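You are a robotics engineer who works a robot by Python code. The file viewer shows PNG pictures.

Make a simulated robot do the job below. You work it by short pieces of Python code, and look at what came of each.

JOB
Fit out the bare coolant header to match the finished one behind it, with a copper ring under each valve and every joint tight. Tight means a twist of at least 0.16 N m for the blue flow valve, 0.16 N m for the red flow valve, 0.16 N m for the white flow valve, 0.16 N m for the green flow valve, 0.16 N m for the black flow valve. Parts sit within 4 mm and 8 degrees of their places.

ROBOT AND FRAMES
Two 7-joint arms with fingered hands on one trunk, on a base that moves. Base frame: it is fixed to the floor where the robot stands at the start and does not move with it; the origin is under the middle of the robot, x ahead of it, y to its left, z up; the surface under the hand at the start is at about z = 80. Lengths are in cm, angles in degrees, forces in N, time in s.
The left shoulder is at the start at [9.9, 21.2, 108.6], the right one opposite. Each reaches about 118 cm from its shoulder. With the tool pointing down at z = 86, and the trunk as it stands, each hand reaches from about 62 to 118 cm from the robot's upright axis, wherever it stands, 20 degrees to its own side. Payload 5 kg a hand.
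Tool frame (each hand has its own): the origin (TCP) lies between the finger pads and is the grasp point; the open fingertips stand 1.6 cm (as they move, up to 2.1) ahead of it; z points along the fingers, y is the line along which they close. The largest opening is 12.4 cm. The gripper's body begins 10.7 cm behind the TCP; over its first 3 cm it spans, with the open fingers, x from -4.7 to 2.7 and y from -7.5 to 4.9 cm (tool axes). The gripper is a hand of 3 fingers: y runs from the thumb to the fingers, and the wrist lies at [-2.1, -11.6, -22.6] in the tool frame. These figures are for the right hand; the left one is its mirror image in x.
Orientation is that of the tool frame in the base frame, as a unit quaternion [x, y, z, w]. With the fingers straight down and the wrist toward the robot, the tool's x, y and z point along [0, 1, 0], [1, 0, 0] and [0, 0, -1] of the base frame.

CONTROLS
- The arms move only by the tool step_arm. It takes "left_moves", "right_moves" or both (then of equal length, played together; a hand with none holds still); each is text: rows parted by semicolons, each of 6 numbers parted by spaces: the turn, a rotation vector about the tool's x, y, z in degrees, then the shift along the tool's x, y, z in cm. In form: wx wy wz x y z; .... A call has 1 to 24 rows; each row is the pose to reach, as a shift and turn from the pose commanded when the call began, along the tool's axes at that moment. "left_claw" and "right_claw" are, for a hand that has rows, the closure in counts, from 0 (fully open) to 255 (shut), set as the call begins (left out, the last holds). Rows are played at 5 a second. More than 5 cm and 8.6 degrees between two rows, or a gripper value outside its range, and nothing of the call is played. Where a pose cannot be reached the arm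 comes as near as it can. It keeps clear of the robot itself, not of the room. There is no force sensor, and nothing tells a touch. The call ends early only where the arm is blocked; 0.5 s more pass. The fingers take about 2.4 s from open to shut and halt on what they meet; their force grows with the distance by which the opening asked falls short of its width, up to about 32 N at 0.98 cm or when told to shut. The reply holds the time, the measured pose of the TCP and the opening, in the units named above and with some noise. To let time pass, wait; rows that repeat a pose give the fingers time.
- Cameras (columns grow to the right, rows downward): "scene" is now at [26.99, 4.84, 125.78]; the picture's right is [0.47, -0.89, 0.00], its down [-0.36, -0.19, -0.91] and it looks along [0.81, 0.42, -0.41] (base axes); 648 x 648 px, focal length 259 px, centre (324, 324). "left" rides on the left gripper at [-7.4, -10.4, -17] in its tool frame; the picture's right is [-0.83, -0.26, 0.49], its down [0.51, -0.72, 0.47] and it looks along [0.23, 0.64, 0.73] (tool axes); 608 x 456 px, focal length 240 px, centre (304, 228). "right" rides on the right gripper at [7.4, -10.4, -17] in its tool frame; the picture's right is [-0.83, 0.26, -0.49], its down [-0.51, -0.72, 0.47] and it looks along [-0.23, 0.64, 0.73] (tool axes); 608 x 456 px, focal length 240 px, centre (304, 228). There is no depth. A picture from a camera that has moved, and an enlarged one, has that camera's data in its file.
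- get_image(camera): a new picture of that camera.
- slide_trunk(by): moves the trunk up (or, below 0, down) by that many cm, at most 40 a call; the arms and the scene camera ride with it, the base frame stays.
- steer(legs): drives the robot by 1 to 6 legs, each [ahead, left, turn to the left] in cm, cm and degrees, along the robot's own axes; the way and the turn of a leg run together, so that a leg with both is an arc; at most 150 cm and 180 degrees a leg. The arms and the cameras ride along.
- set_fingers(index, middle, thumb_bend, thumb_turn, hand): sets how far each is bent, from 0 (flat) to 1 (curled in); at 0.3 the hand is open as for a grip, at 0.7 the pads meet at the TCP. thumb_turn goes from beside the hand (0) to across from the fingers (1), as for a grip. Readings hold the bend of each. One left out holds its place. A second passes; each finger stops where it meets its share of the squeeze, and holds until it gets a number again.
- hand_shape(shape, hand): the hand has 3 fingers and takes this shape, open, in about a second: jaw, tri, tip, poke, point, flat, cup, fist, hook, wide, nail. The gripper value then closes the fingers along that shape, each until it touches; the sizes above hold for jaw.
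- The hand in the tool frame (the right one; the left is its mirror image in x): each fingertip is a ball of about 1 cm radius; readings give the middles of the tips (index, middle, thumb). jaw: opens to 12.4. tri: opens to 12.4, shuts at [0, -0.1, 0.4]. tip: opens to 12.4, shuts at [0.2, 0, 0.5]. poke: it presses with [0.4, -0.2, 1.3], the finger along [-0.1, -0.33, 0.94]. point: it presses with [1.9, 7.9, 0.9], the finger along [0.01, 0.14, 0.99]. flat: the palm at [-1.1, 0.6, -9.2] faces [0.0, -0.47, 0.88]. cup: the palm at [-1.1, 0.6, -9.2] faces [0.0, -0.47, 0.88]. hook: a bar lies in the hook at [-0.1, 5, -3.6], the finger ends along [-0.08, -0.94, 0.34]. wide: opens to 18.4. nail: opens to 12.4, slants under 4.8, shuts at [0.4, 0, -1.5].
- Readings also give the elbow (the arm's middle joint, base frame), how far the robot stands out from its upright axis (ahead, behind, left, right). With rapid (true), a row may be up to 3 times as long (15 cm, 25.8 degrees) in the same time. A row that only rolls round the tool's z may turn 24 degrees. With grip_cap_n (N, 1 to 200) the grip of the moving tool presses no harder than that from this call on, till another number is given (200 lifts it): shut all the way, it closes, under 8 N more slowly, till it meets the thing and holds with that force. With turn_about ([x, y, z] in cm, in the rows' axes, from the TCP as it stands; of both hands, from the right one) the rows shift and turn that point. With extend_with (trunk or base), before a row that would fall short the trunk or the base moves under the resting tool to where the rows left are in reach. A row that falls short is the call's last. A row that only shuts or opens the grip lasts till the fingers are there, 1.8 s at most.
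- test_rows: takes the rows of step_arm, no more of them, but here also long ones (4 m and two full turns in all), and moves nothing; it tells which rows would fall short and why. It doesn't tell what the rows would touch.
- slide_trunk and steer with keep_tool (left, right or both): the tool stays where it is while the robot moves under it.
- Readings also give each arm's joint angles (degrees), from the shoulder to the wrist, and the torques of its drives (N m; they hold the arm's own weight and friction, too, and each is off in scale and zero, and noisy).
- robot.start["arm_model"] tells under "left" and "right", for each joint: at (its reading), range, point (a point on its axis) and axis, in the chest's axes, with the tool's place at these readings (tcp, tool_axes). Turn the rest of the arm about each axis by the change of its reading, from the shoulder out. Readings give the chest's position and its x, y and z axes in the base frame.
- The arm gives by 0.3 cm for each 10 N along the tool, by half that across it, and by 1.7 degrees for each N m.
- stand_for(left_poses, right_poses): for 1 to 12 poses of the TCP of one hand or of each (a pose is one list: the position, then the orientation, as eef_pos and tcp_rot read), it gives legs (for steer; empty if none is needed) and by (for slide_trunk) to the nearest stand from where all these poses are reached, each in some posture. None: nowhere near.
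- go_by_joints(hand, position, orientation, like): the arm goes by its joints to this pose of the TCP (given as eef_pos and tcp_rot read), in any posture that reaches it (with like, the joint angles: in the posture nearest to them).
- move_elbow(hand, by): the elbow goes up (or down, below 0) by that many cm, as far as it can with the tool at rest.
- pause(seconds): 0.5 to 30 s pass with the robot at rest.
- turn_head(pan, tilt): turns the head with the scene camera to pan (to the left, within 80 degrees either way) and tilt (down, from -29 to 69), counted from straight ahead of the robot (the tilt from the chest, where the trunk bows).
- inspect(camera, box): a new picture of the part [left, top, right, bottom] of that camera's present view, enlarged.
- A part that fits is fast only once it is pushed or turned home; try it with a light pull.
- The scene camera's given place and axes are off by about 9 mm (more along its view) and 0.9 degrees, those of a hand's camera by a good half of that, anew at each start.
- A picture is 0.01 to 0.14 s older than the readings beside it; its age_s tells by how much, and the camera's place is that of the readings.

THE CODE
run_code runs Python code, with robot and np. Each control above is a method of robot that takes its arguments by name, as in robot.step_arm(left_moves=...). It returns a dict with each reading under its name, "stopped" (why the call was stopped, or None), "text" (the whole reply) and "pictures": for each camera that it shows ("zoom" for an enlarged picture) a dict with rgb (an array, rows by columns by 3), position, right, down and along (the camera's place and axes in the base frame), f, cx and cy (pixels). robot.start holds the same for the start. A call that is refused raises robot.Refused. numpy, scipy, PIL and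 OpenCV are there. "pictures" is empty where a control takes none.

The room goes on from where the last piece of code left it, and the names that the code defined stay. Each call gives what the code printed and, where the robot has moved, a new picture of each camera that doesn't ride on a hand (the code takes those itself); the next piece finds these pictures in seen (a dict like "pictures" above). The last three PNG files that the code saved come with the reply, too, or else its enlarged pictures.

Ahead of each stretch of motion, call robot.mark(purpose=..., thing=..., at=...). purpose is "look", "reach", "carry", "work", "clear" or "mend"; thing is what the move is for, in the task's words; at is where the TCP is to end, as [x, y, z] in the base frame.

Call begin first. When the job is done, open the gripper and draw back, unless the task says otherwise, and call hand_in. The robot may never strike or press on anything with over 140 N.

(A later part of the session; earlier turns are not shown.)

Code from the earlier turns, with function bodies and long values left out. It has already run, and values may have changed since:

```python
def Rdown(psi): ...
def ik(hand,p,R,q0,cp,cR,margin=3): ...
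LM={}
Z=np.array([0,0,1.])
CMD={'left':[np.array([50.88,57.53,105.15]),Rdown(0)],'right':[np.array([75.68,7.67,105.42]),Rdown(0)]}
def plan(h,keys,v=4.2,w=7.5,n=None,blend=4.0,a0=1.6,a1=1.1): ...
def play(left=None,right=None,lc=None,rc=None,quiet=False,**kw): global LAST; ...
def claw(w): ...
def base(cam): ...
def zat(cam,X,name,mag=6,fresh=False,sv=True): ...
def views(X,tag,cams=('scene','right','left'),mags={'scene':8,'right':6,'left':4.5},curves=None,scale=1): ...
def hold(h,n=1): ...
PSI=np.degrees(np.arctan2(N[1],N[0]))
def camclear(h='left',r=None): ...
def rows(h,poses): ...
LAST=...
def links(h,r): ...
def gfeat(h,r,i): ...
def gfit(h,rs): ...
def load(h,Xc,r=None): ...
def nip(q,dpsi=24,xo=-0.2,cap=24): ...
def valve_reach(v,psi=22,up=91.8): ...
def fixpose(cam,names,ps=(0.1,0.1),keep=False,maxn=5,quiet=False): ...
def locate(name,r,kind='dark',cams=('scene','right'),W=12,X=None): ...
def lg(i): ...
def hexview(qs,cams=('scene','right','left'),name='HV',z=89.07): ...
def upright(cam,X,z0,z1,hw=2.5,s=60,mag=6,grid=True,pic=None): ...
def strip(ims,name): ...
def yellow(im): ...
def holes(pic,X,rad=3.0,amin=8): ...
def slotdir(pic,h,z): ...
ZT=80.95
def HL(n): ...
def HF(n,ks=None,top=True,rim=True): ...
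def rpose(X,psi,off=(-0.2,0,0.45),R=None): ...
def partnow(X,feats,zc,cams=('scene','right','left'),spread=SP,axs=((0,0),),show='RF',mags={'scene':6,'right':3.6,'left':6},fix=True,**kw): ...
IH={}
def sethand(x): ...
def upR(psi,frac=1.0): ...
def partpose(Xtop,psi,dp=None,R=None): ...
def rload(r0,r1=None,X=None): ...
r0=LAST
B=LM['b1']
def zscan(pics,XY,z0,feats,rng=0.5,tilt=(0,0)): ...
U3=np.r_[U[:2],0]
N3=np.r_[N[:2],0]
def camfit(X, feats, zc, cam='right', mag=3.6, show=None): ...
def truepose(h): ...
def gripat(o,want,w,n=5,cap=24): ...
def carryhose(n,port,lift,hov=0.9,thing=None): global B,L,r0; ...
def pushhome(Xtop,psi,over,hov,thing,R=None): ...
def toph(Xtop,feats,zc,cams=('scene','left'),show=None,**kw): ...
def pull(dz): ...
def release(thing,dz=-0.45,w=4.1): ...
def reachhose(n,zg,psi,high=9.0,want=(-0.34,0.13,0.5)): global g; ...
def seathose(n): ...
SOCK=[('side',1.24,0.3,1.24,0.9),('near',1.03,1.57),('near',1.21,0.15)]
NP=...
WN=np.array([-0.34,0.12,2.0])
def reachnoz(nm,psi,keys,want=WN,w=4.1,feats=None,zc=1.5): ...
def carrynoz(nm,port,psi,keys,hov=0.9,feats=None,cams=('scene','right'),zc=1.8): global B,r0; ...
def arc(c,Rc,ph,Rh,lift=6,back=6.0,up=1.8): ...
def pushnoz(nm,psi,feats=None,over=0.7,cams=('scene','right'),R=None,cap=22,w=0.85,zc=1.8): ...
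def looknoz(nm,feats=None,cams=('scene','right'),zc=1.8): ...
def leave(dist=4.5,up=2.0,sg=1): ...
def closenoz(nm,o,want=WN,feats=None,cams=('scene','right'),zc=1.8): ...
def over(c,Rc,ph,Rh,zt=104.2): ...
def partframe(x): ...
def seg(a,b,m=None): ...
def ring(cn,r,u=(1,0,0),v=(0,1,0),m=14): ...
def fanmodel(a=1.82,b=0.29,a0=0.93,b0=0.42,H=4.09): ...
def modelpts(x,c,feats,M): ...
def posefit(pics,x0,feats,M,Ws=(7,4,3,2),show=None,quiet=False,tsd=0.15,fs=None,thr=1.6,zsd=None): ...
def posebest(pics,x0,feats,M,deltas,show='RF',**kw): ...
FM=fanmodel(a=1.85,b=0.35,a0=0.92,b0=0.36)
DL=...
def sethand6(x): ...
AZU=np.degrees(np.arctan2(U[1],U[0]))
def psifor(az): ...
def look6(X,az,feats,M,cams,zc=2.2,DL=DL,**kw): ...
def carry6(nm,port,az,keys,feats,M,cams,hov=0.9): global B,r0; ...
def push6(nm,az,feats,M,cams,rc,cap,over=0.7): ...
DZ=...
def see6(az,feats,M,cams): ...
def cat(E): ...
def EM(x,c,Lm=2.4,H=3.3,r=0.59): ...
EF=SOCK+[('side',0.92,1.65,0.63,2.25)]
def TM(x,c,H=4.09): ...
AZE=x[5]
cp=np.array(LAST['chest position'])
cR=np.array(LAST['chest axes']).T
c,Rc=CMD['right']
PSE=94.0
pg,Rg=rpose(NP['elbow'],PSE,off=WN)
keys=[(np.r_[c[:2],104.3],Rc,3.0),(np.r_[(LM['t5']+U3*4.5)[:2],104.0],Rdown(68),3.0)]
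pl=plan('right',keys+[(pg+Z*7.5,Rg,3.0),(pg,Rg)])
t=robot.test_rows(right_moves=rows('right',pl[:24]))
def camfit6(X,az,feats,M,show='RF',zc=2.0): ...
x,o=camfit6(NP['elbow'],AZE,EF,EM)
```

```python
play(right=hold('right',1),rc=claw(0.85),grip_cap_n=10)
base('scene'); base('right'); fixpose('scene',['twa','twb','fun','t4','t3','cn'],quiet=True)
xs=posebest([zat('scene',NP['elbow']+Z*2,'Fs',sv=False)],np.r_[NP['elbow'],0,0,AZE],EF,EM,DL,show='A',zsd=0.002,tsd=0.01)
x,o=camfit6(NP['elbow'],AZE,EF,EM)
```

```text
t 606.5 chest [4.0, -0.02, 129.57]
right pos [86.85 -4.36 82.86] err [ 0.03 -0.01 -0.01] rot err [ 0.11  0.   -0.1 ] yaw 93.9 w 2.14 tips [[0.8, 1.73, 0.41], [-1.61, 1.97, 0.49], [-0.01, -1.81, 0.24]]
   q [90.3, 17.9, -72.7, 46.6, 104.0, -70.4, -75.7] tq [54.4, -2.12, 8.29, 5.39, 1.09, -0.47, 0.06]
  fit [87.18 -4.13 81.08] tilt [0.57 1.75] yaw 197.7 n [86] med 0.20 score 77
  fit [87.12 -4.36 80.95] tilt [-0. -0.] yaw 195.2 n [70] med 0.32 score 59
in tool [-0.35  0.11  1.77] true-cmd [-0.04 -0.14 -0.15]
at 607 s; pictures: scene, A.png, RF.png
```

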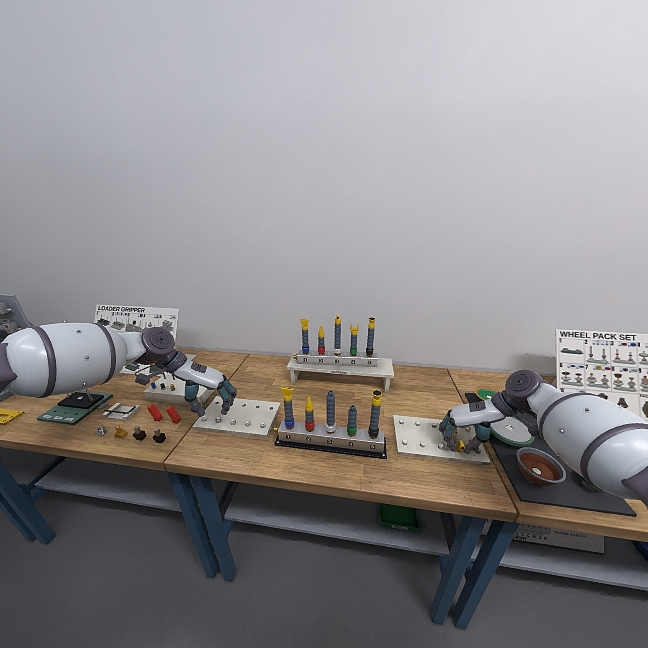

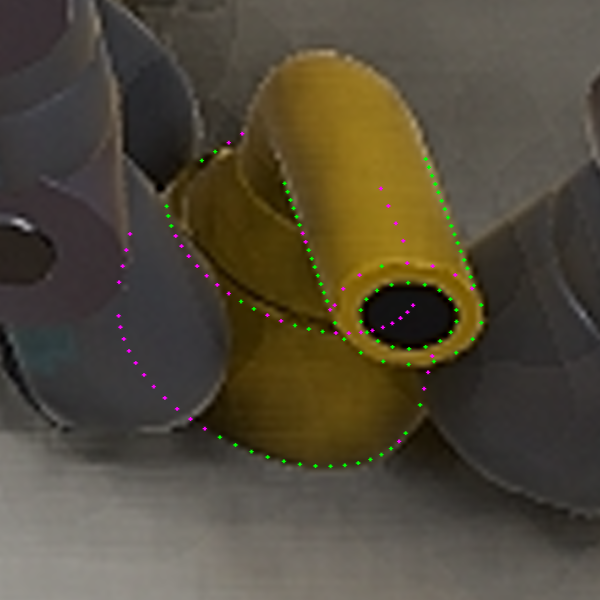

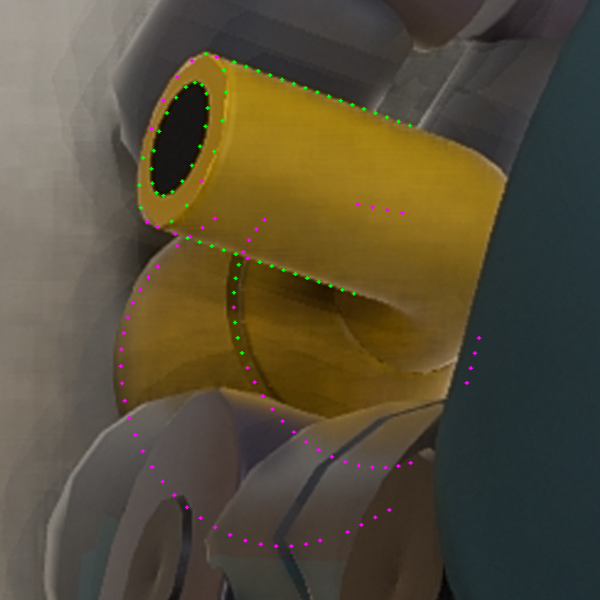

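```python
IH['top']=np.array([-0.40,0.18,1.95]); IH['ax']=np.array([0,0.0,-1.0]); Rt=CMD['right'][1]; IH['e']=Rt.T@np.array([np.cos(np.radians(197)),np.sin(np.radians(197)),0])
FREE=['t4','fun','cn','twa','twb']
x=carry6('elbow',3,PSI+180,lambda c,Rc,ph,Rh: [(np.r_[c[:2],104.8],Rc,6.0),(np.r_[ph[:2],104.8],Rh,2.0)],EF,EM,('scene','right'))
print(camclear('right'))
```

```text
18 psi 96.5
t 610.6 chest [3.88, -0.02, 129.75]
right pos [ 72.33  31.03 102.28] err [ 0.    0.06 -0.11] rot err [ 0.01 -0.11 -0.23] yaw 96.3 w 1.6 tips [[0.74, 1.64, 0.51], [-1.59, 1.86, 0.55], [-0.01, -1.8, 0.32]]
   q [102.3, 0.7, -78.9, 66.0, 97.2, -64.9, -36.4] tq [49.05, -4.43, 10.62, 4.16, 0.69, 0.83, 0.09]
  fix right [ 0.21  0.09  0.08  0.05 -0.07 -0.02] ['t4', 'cn'] max res 0.1
  fit [ 72.91  31.1  100.36] tilt [-1.88  2.26] yaw 198.8 n [92, 77] med 0.38 score 133
  true-cmd [0.12 0.01 0.06] top in tool [-0.46  0.07  2.09] axis [ 0.03  0.04 -1.  ]
  e in tool [ 0.98 -0.22  0.02] angle -12.5
bottom [ 72.91  31.1  100.36] ball [72.81 31.14 99.62] az want 199.5
(-5.3, 9.8)
at 611 s; pictures: scene, RF.png
```

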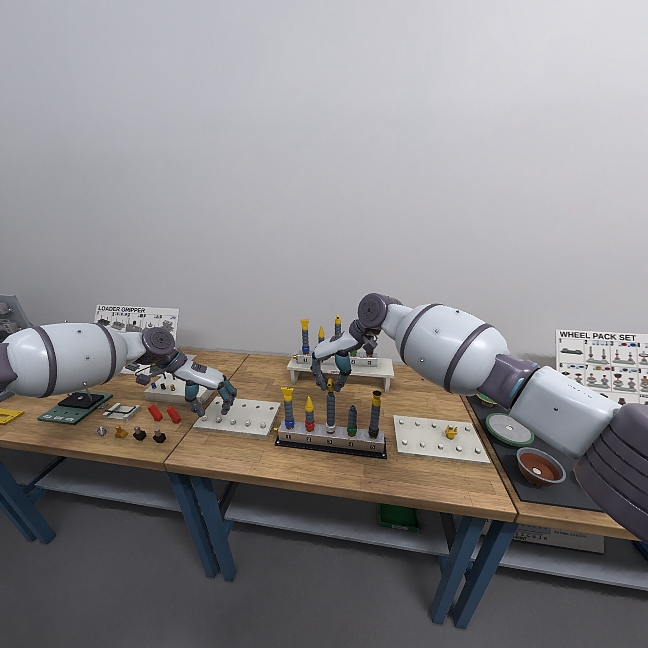

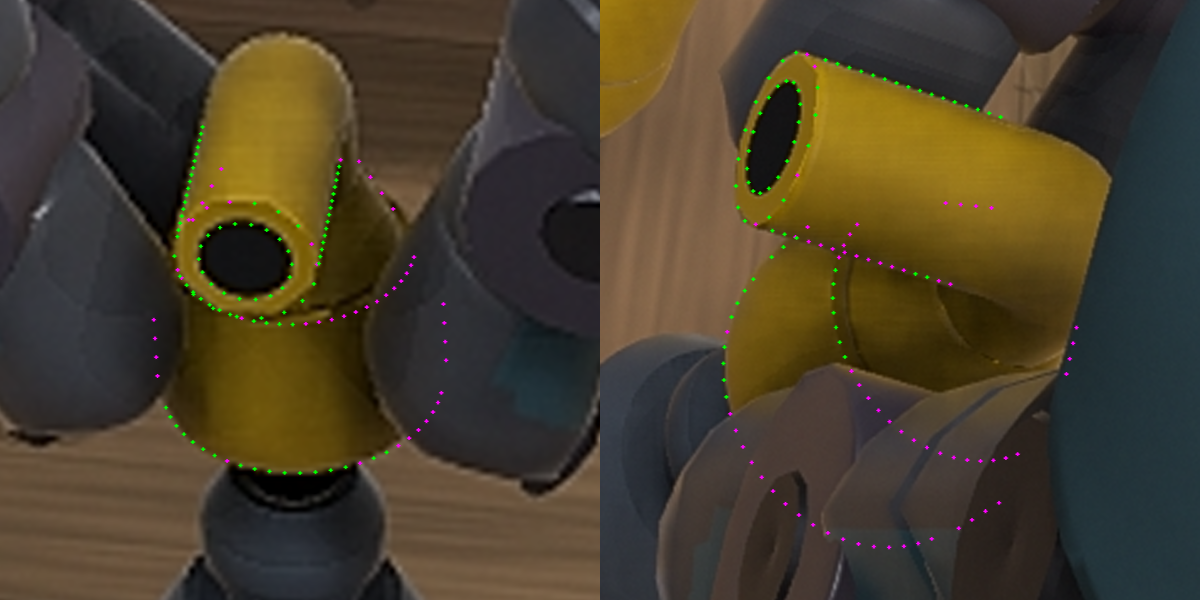

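```python
IH['ax']=np.array([0.015,0.03,-1.0]); IH['ax']/=np.linalg.norm(IH['ax'])
x=push6('elbow',PSI+180,EF,EM,('scene','right'),claw(0.85),15)
```

```text
t 612.2 chest [3.86, 0.04, 129.78]
right pos [ 72.29  30.95 100.2 ] err [0.02 0.01 0.55] rot err [ 0.31 -0.48 -0.27] yaw 96.8 w 1.79 tips [[0.92, 1.51, 0.4], [-1.54, 1.69, 0.36], [0.07, -1.7, 0.26]]
   q [99.8, 1.1, -77.9, 65.7, 97.3, -63.7, -38.7] tq [42.43, -4.7, 5.31, 2.81, 0.08, -0.79, -0.19]
load [-1.93 -1.91 -9.35 -0.02  0.01  0.29]
  fix right [ 0.06  0.01  0.02  0.   -0.02 -0.  ] ['t4'] max res 0.0
  fit [72.82 31.17 98.65] tilt [-5.05 -1.33] yaw 200.1 n [87, 67] med 0.25 score 126
  true-cmd [ 0.07 -0.    0.82] top in tool [-0.52  0.1   1.82] axis [ 0.1   0.02 -0.99]
  e in tool [ 0.97 -0.23  0.09] angle -13.5
bottom [72.82 31.17 98.65] want [72.81 31.14 98.32] az want 199.5
at 612 s; pictures: scene, RF.png
```

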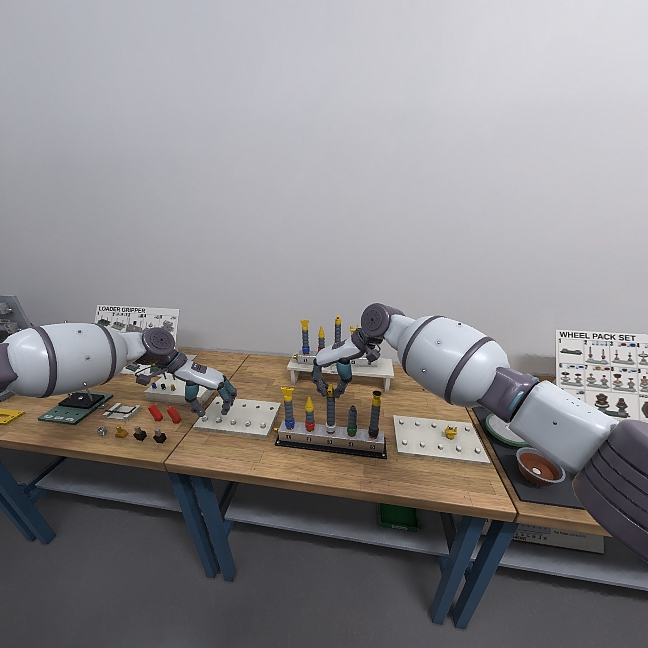

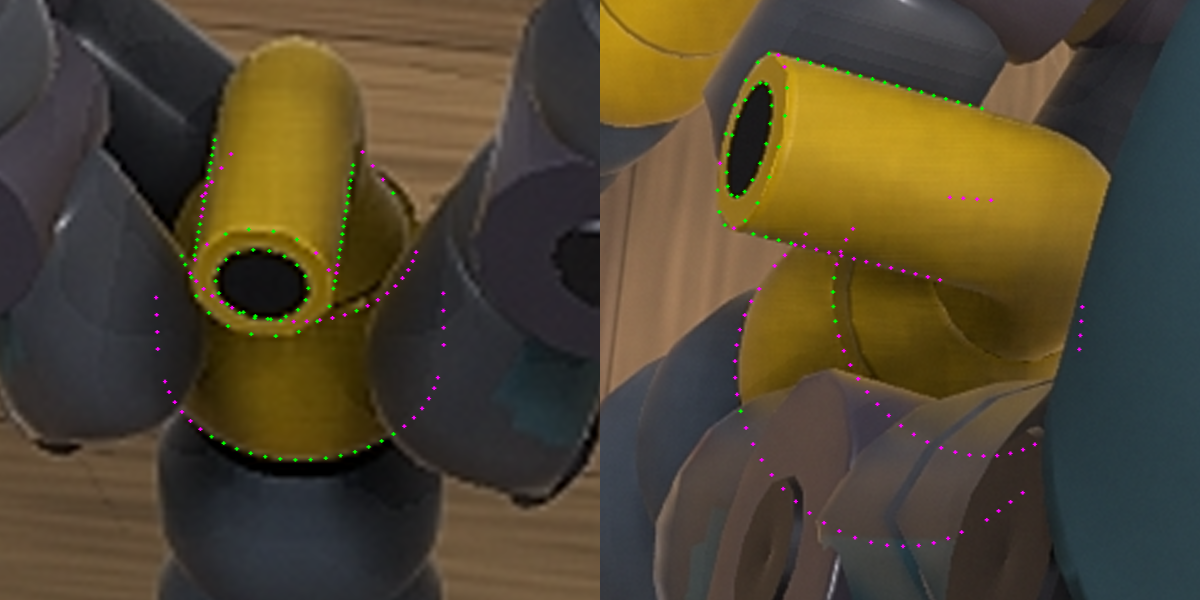

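```python
IH['dp']=np.array([0.08,0.0,0.08]); IH['ax']=np.array([0.08,0.02,-1.0]); IH['ax']/=np.linalg.norm(IH['ax'])
psi=psifor(PSI+180); Xs=B-Z*1.30; pb,Rb=partpose(Xs-Z*0.85,psi); print(psi,pb-CMD['right'][0])
c,Rc=CMD['right']; pm=np.r_[pb[:2],c[2]-0.05]
robot.mark(purpose='work',thing='elbow nozzle',at=pb.round(1).tolist())
play(right=[(pm,Rb),((pm+pb)/2,Rb),(pb,Rb)],rc=claw(0.85),grip_cap_n=24); print('load',rload(r0))
x=see6(PSI+180,EF,EM,('scene','right'))
```

```text
96.1688512511802 [ 0.1   0.02 -0.41]
t 613.0 chest [3.8, -0.11, 129.85]
right pos [72.35 30.89 99.92] err [-0.02 -0.07  0.68] rot err [ 0.14 -0.04  0.02] yaw 96.1 w 1.66 tips [[0.92, 1.51, 0.4], [-1.57, 1.79, 0.38], [0.07, -1.7, 0.26]]
   q [99.6, -0.7, -77.3, 61.3, 99.6, -66.8, -39.3] tq [42.56, -4.55, 7.54, 3.58, 0.08, -0.57, -0.23]
load [-1.97 -2.   -7.23 -0.02 -0.    0.34]
  fix right [ 0.19  0.09  0.07  0.04 -0.07 -0.  ] ['t4'] max res 0.1
  fit [72.82 31.16 98.2 ] tilt [-1.02 -0.31] yaw 199.5 n [91, 72] med 0.33 score 133
  true-cmd [ 0.09 -0.01  0.78] top in tool [-0.51  0.13  1.8 ] axis [ 0.1   0.02 -1.  ]
  e in tool [ 0.97 -0.23  0.09] angle -13.4
bottom [72.82 31.16 98.2 ] want [72.81 31.14 98.32] az want 199.5
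at 613 s; pictures: scene, RF.png
```

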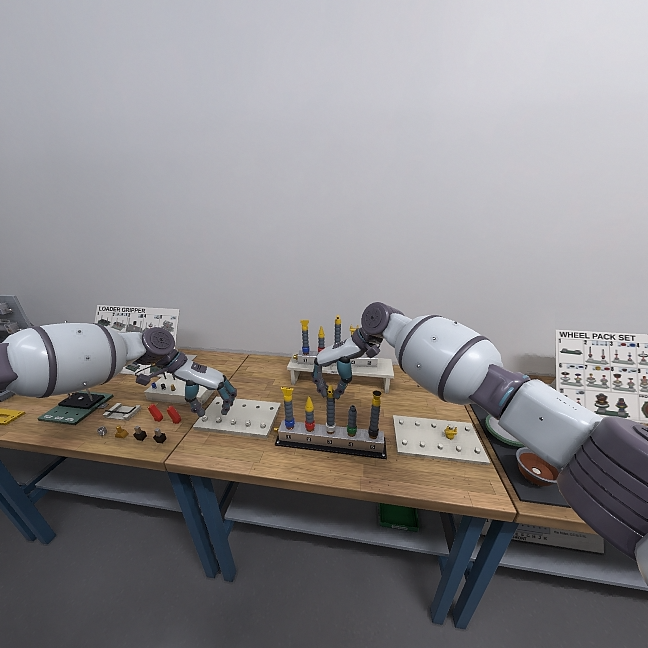

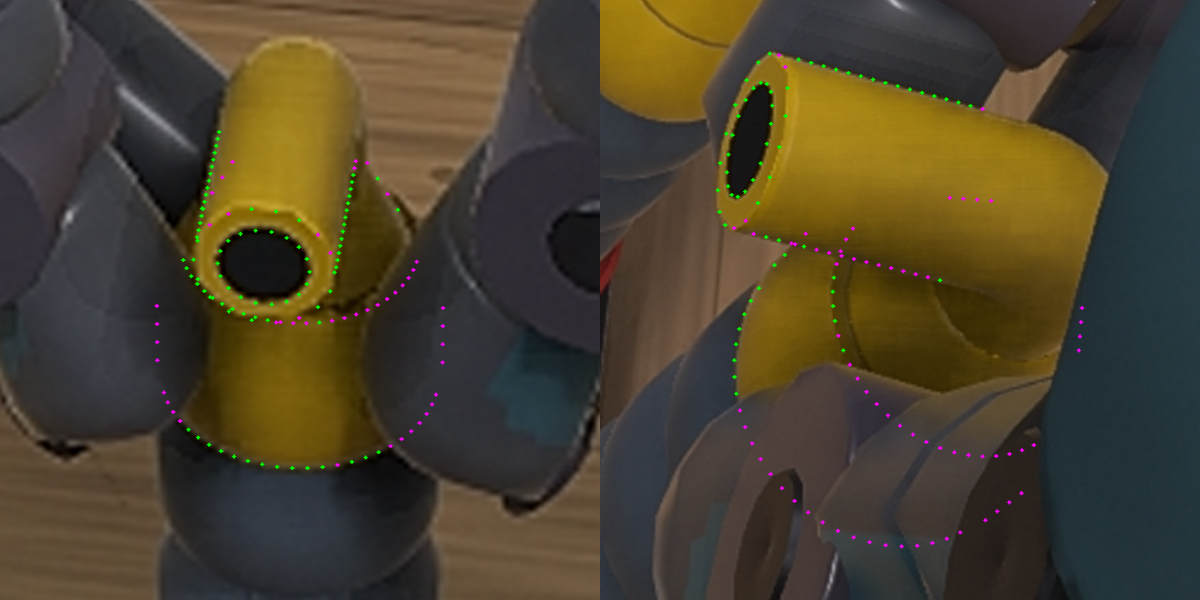

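```python
pull(1.2); x=see6(PSI+180,EF,EM,('scene','right'))
```

```text
t 613.9 chest [4.06, 0.09, 129.58]
right pos [ 72.36  30.92 100.18] err [-0.01 -0.04 -0.26] rot err [-0.1   0.06  0.03] yaw 96.2 w 1.6 tips [[0.76, 1.53, 0.38], [-1.66, 1.58, 0.47], [0.07, -1.7, 0.26]]
   q [100.6, -0.5, -78.2, 61.7, 100.6, -66.6, -38.9] tq [55.71, -4.87, 13.52, 3.71, 1.1, 1.08, -0.28]
load [ 1.69 -1.21  7.39 -0.    0.02  0.52]
  fix right [ 0.17  0.12  0.07  0.05 -0.06  0.  ] ['t4'] max res 0.1
  fit [72.87 31.15 98.22] tilt [ 0.4  -0.07] yaw 199.5 n [89, 73] med 0.34 score 127
  true-cmd [ 0.16  0.   -0.24] top in tool [-0.51  0.11  1.95] axis [ 0.07  0.02 -1.  ]
  e in tool [ 0.97 -0.23  0.07] angle -13.4
bottom [72.87 31.15 98.22] want [72.81 31.14 98.32] az want 199.5
at 614 s; pictures: scene, RF.png
```

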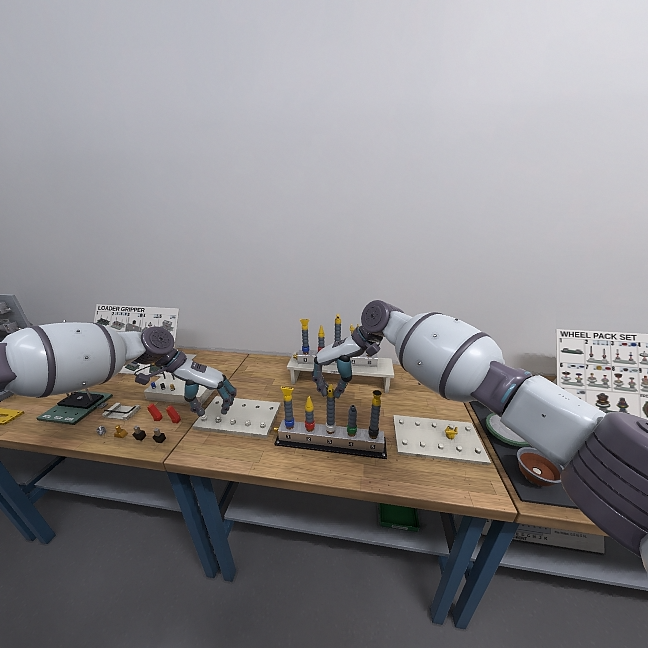

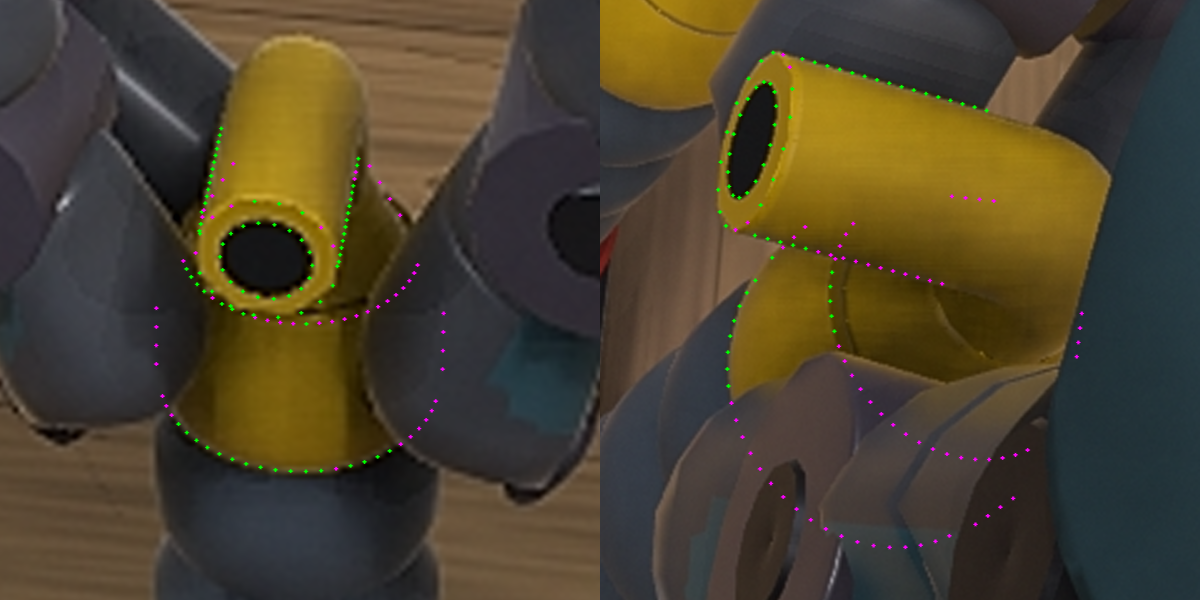

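```python
c,Rc=CMD['right']
robot.mark(purpose='clear',thing='elbow nozzle',at=np.r_[c[:2],105].round(1).tolist())
play(right=[(c-Z*0.25,Rc)]*3,rc=claw(3.05),quiet=True); print(LAST['t'],LAST['right_grip_width'])
c,Rc=CMD['right']; PST=19.5; WT=np.array([-0.34,0.25,2.08]); RB=np.array([0.11,-0.06,0.07]); NP['twin']=np.array([91.19,-1.50,ZT]); pg,Rg=rpose(NP['twin'],PST,off=WT)
keys=[(np.r_[c[:2],105.6],Rc,1.8),(np.r_[(LM['t5']+U3*5+N3*2)[:2],103.8],Rdown(52),3.0)]
pl=plan('right',keys+[(pg+Z*7.5,Rg,3.0),(pg,Rg)]); t=robot.test_rows(right_moves=rows('right',pl[:24])); print(len(pl),t['text'][:200])
FREE=['fun','t4','cn']
if 'every row is in reach' in t['text']:
    robot.mark(purpose='reach',thing='twin nozzle',at=pg.round(1).tolist())
    play(right=pl); base('right'); fixpose('scene',FREE); base('left')
    xx=posebest([zat('scene',LM['t3']+Z,'Fs',sv=False)],np.r_[LM['t3']-Z*1.3,0,0,PSI+180],EF,EM,DZ,show='A',tsd=0.01)
    x,o=camfit6(NP['twin'],-70,SOCK,TM)
    views(NP['twin']+Z*1.5,'V',cams=('scene','right'),mags={'scene':8,'right':3.5})
```

```text
615.0 2.95
18 every row is in reach
right fingertips at the last pose, as now bent (base frame): [[92.8, 0.3, 82.4], [93.7, -1.9, 82.5], [88.3, -2.1, 82.6]]
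t 619.2 chest [3.78, 0.07, 129.62]
right pos [90.76 -1.25 83.02] err [ 0.03 -0.05  0.06] rot err [ 0.12 -0.23 -0.12] yaw 19.4 w 2.88 tips [[0.87, 2.59, 0.49], [-1.47, 2.49, 0.36], [0.02, -2.56, 0.37]]
   q [95.2, 23.3, -90.4, 70.0, 53.9, -46.7, 40.1] tq [49.76, -0.73, 9.3, 2.74, -0.25, 0.85, 0.07]
  fix scene [-0.03 -0.    0.02  0.03  0.   -0.  ] ['fun', 't4', 'cn'] max res 0.4
  fit [74.67 32.07 96.46] tilt [ 2.87 -0.07] yaw 198.9 n [110] med 0.35 score 89
  fit [91.03 -1.3  80.95] tilt [ 0. -0.] yaw -68.3 n [52] med 0.19 score 49
in tool [-0.29  0.14  1.99] true-cmd [ 0.06  0.12 -0.02]
at 619 s; pictures: scene, A.png, RF.png, V.png
```

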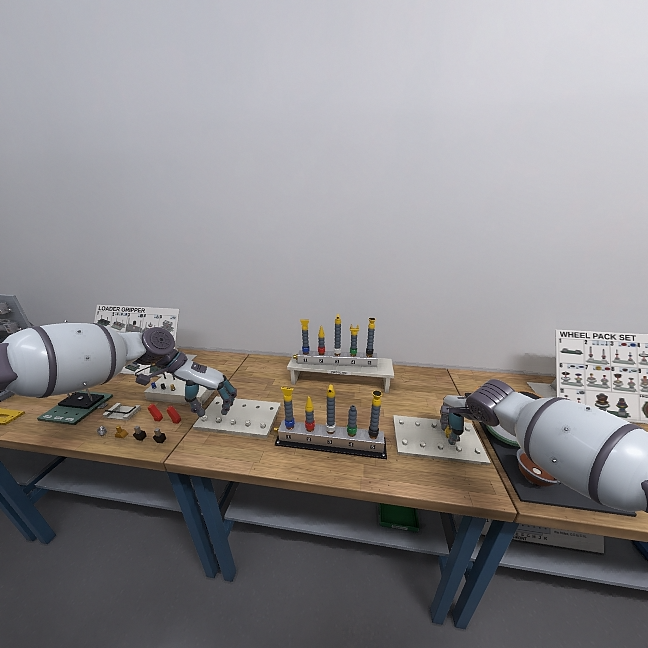

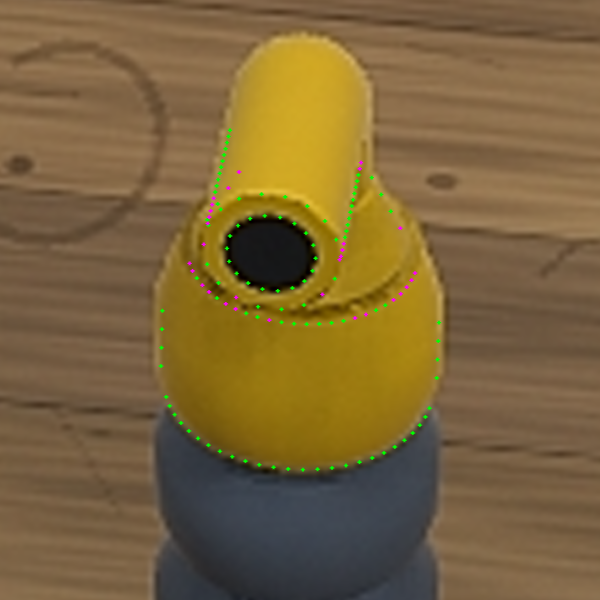

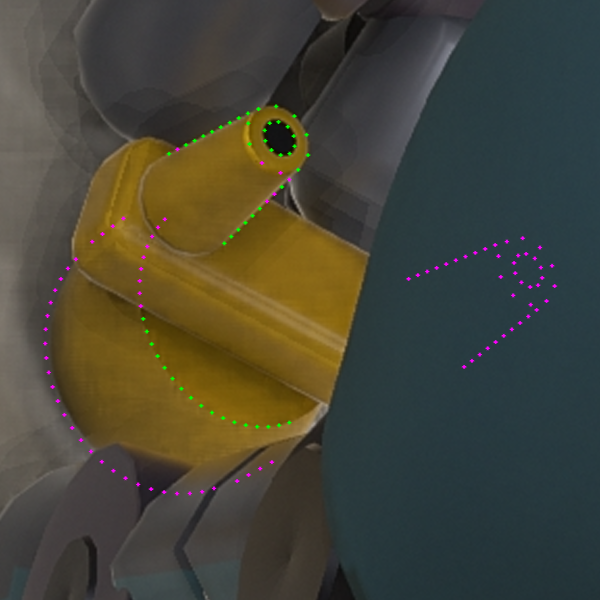

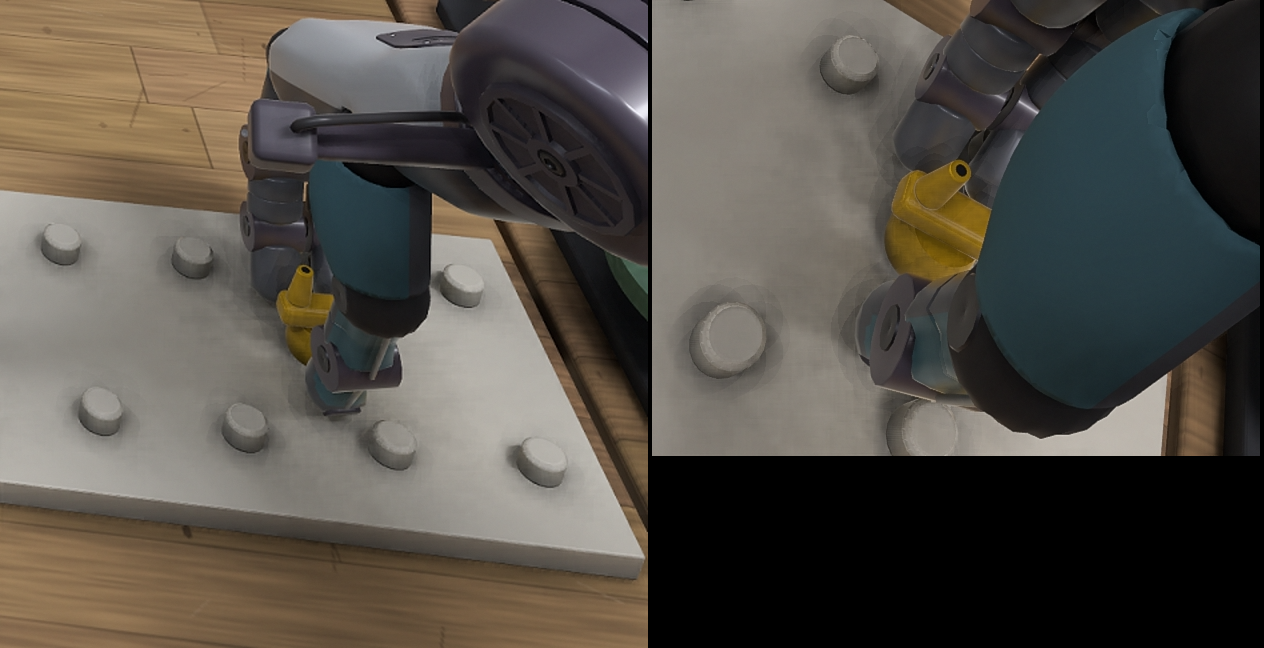

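```python
play(right=hold('right',1),rc=claw(0.85),grip_cap_n=10)
base('scene'); base('right')
x,o=camfit6(NP['twin'],-70,SOCK,TM)
views(NP['twin']+Z*1.5,'V',cams=('scene','right'),mags={'scene':8,'right':3.5})
```

```text
t 620.5 chest [3.8, 0.07, 129.61]
right pos [90.73 -1.25 82.98] err [-0.   -0.05  0.02] rot err [ 0.03 -0.16 -0.12] yaw 19.4 w 1.4 tips [[0.86, 1.6, 0.48], [-1.43, 1.84, 0.64], [0.02, -1.91, 0.43]]
   q [95.2, 23.3, -90.4, 69.9, 54.0, -46.7, 40.0] tq [53.46, -1.39, 10.2, 3.56, -0.22, 0.88, 0.02]
  fit [90.91 -1.39 80.95] tilt [-0.  0.] yaw -70.8 n [39] med 0.31 score 34
in tool [-0.34  0.01  1.93] true-cmd [ 0.06  0.13 -0.08]
at 621 s; pictures: scene, RF.png, V.png
```

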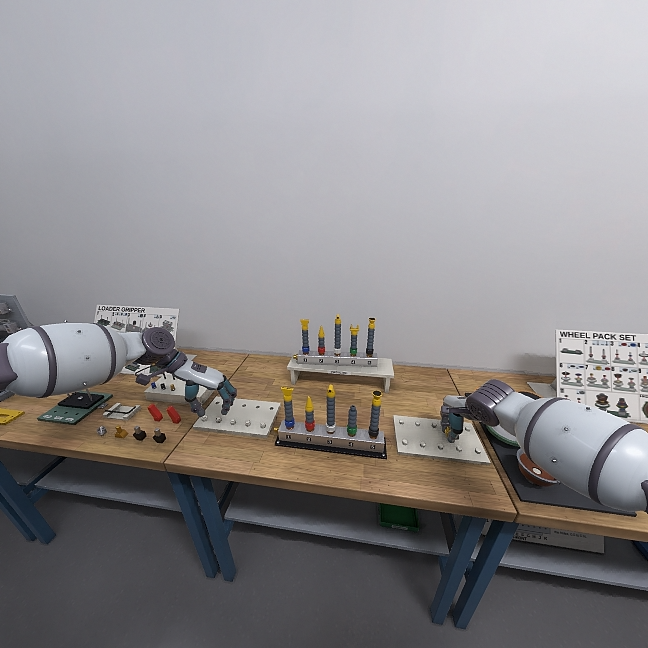

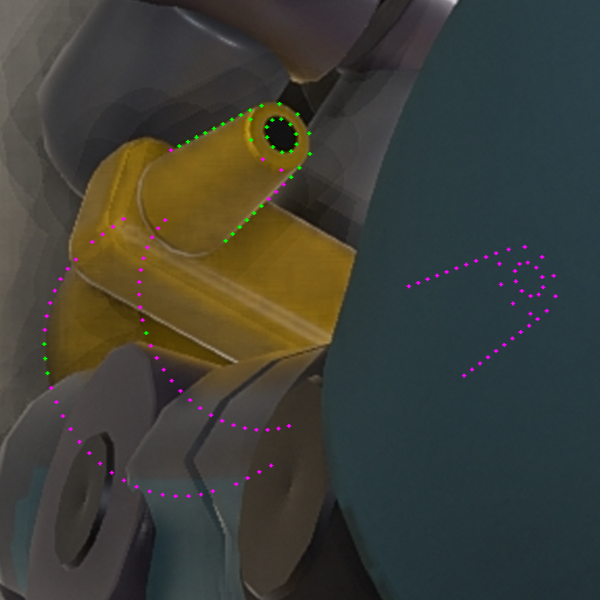

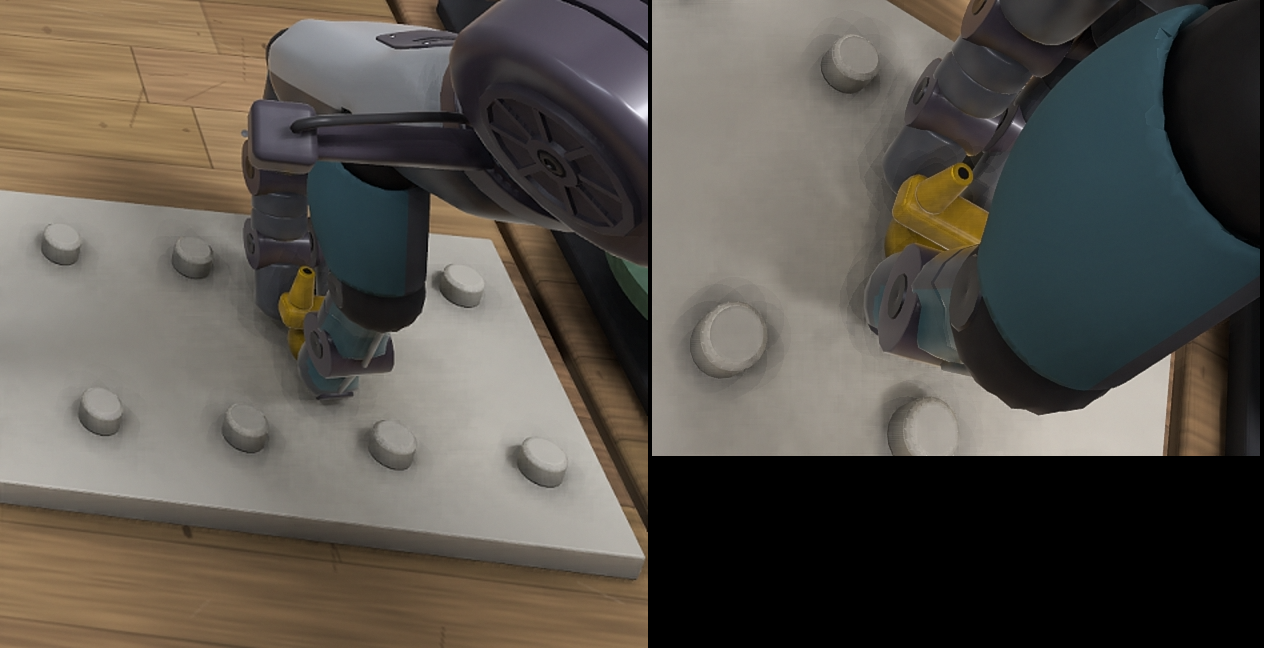

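```python
TM0=TM
def TM(x,c,b=0.55,h0=1.6,h1=2.55,r=0.2):
    R=partframe(x); v=R.T@(c['position']-x[:3])-[0,0,2]; s=np.cross(v,[1,0,0]); s/=np.linalg.norm(s); E=[TM0(x,c)]
    for k in (1,-1):
        n_=k*s; p=np.array([0,np.sign(n_[1])*(b-r),h1-r if n_[2]>0 else h0+r])+r*n_; E.append(seg(p-[1.55,0,0],p+[1.55,0,0],24))
    return cat(E)
x=posebest(['twins','twinr'],np.r_[NP['twin'],0,0,-70.2],SOCK,TM,DL,show='B')
IH['top']=np.array([-0.39,0.08,2.06]); IH['ax']=np.array([0,0,-1.0]); IH['e']=CMD['right'][1].T@np.array([np.cos(np.radians(-70.8)),np.sin(np.radians(-70.8)),0])
FREE=['fun','cn']
x=carry6('twin',4,AZU,over,SOCK,TM,('scene','right'))
```

```text
fit [91.21 -1.49 80.98] tilt [-0.39 -0.54] yaw -69.3 n [143, 126] med 0.34 score 198
17 psi 19.8
t 624.4 chest [4.03, -0.06, 129.6]
right pos [74.76 25.39 98.11] err [ 0.11 -0.12  0.13] rot err [ 0.03 -0.16  0.11] yaw 20.0 w 1.51 tips [[0.83, 1.53, 0.45], [-1.64, 1.65, 0.47], [0.01, -1.9, 0.26]]
   q [105.8, 6.9, -91.5, 86.8, 49.5, -70.4, 67.1] tq [48.55, -2.69, 12.88, 1.3, -0.57, 0.65, -0.24]
  fix right [-0.01  0.16  0.05  0.05 -0.01  0.02] ['cn'] max res 0.1
  fit [75.08 25.11 95.98] tilt [-0.43  0.56] yaw -70.3 n [30, 59] med 0.23 score 71
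  true-cmd [ 0.22  0.02 -0.01] top in tool [-0.47  0.05  1.99] axis [ 0.01  0.   -1.  ]
  e in tool [-1.   -0.   -0.01] angle -179.9
bottom [75.08 25.11 95.98] ball [74.96 25.11 95.1 ] az want -70.5
at 624 s; pictures: scene, B.png, RF.png
```

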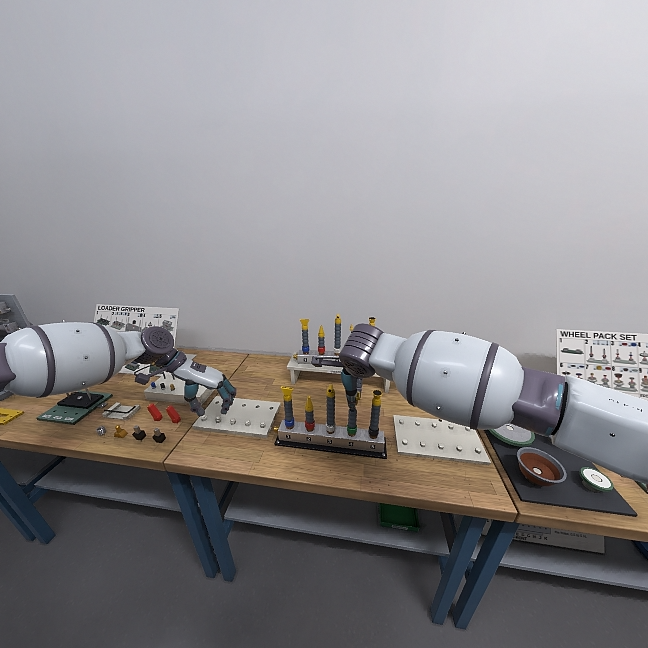

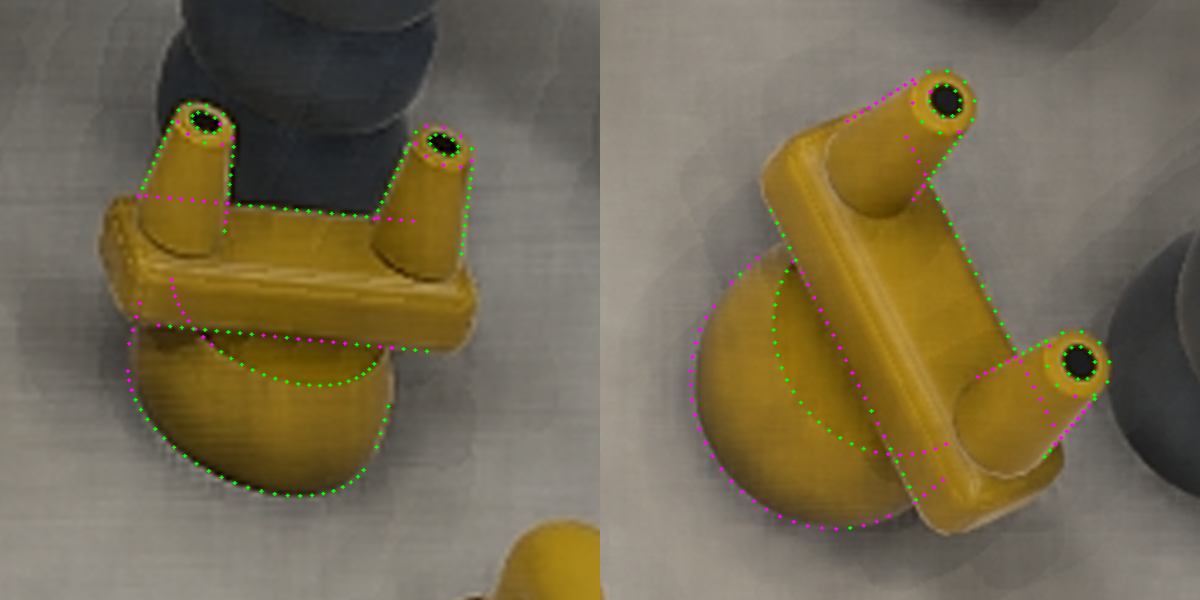

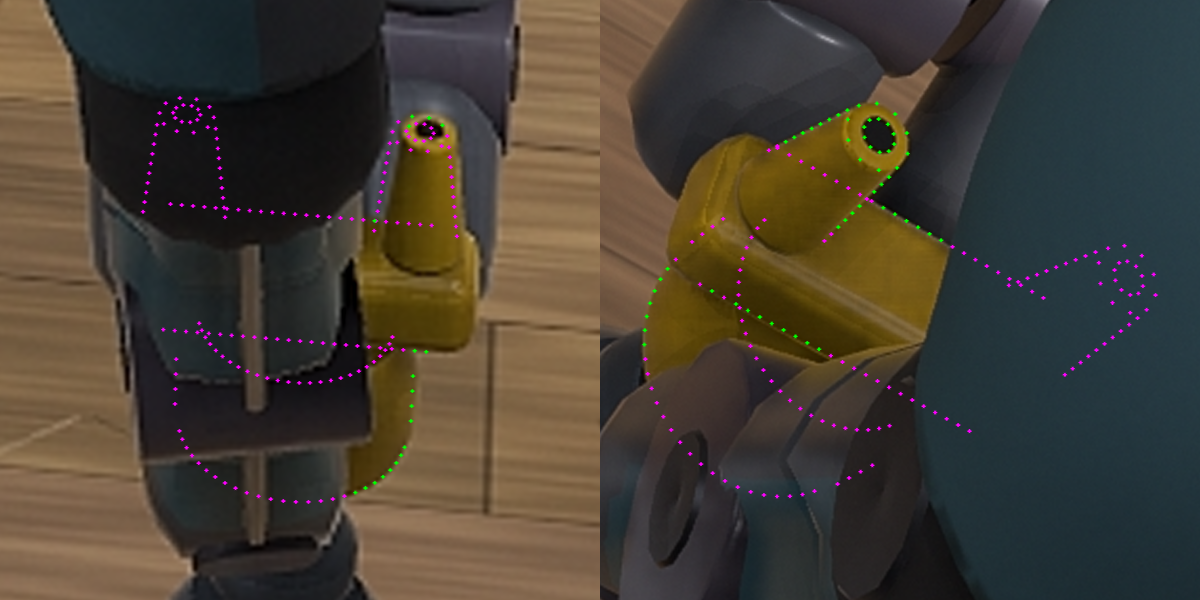

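```python
IH['dp']=np.array([0.17,-0.02,0.05])
x=push6('twin',AZU,SOCK,TM,('scene','right'),claw(0.85),22,over=0.82)
```

```text
t 626.3 chest [3.86, 0.1, 129.57]
right pos [74.59 25.5  95.5 ] err [ 0.   -0.03  0.58] rot err [-0.03 -0.36  0.12] yaw 19.8 w 1.42 tips [[0.86, 1.16, 0.38], [-1.64, 1.65, 0.47], [-0.09, -1.62, 0.26]]
   q [103.6, 6.9, -91.9, 86.2, 47.4, -69.0, 67.5] tq [40.81, -2.48, 7.1, 0.13, 0.11, -0.85, -0.12]
load [-0.23 -1.96 -9.75 -0.05 -0.05 -0.48]
  fix right [ 0.06  0.02  0.05  0.01 -0.02 -0.01] ['cn'] max res 0.0
  fit [75.03 25.14 93.67] tilt [ 1.26 -2.15] yaw -70.8 n [52, 52] med 0.33 score 85
  true-cmd [0.09 0.03 0.64] top in tool [-0.53  0.18  1.89] axis [-0.03  0.01 -1.  ]
  e in tool [-1.   -0.01  0.03] angle -179.3
bottom [75.03 25.14 93.67] want [74.96 25.11 93.8 ] az want -70.5
at 626 s; pictures: scene, RF.png
```

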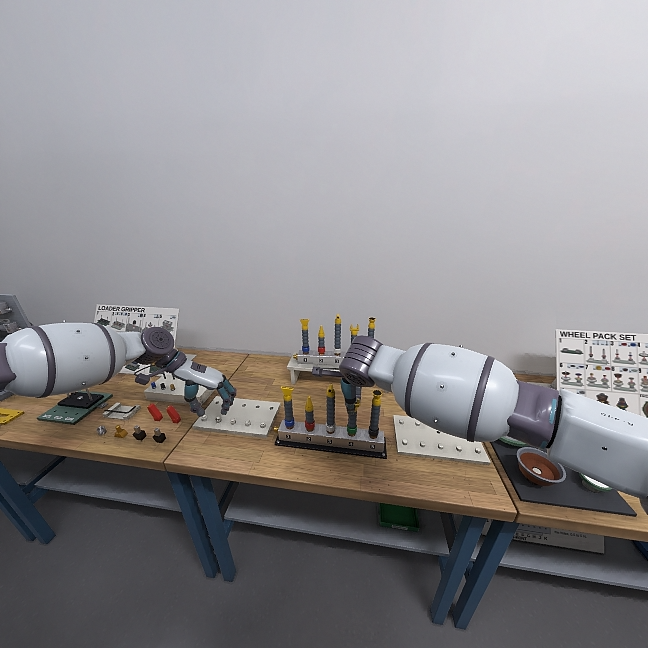

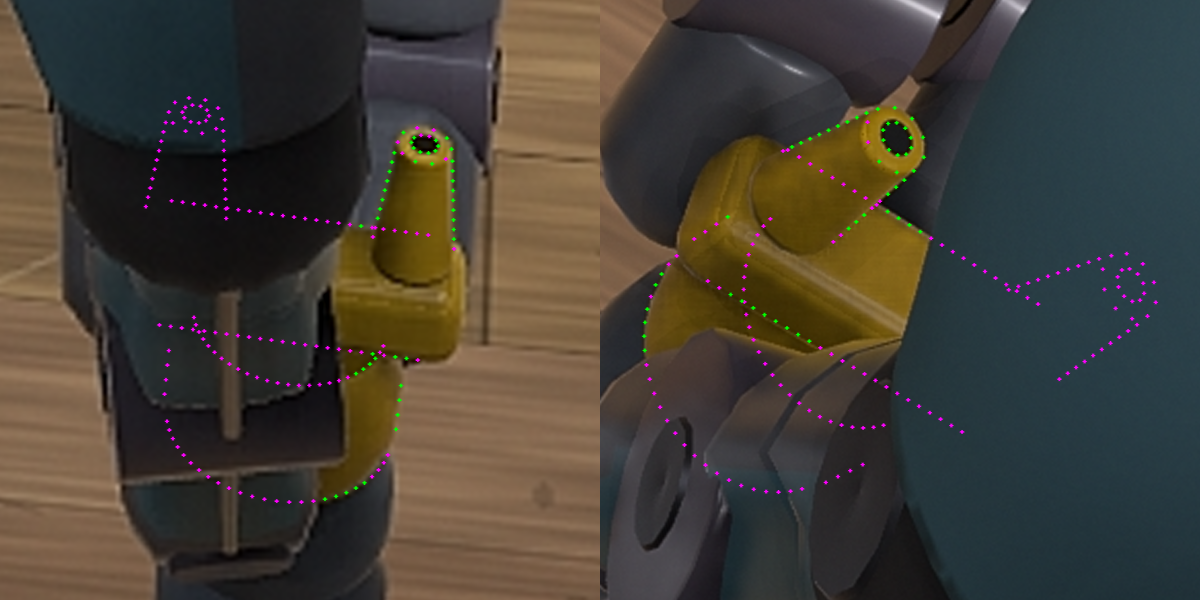

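```python
pull(1.15); x=see6(AZU,SOCK,TM,('scene','right'))
```

```text
t 627.2 chest [3.99, 0.09, 129.78]
right pos [74.75 25.61 95.68] err [ 0.16  0.08 -0.39] rot err [-0.18  0.03  0.29] yaw 20.0 w 1.34 tips [[0.82, 1.28, 0.44], [-1.59, 1.78, 0.54], [-0.09, -1.62, 0.26]]
   q [103.7, 6.9, -92.2, 86.3, 48.0, -68.9, 67.5] tq [54.44, -2.54, 14.81, 2.46, -0.91, 0.02, 0.0]
load [-2.55 -3.48  7.69 -0.03 -0.04 -0.39]
  fix right [ 0.09  0.07  0.08  0.03 -0.03 -0.  ] ['cn'] max res 0.1
  fit [75.   25.13 93.73] tilt [ 1.59 -3.82] yaw -72.0 n [58, 55] med 0.37 score 89
  true-cmd [ 0.07  0.05 -0.32] top in tool [-0.55  0.17  2.  ] axis [-0.06  0.   -1.  ]
  e in tool [-1.   -0.04  0.06] angle -178.0
bottom [75.   25.13 93.73] want [74.96 25.11 93.8 ] az want -70.5
at 627 s; pictures: scene, RF.png
```

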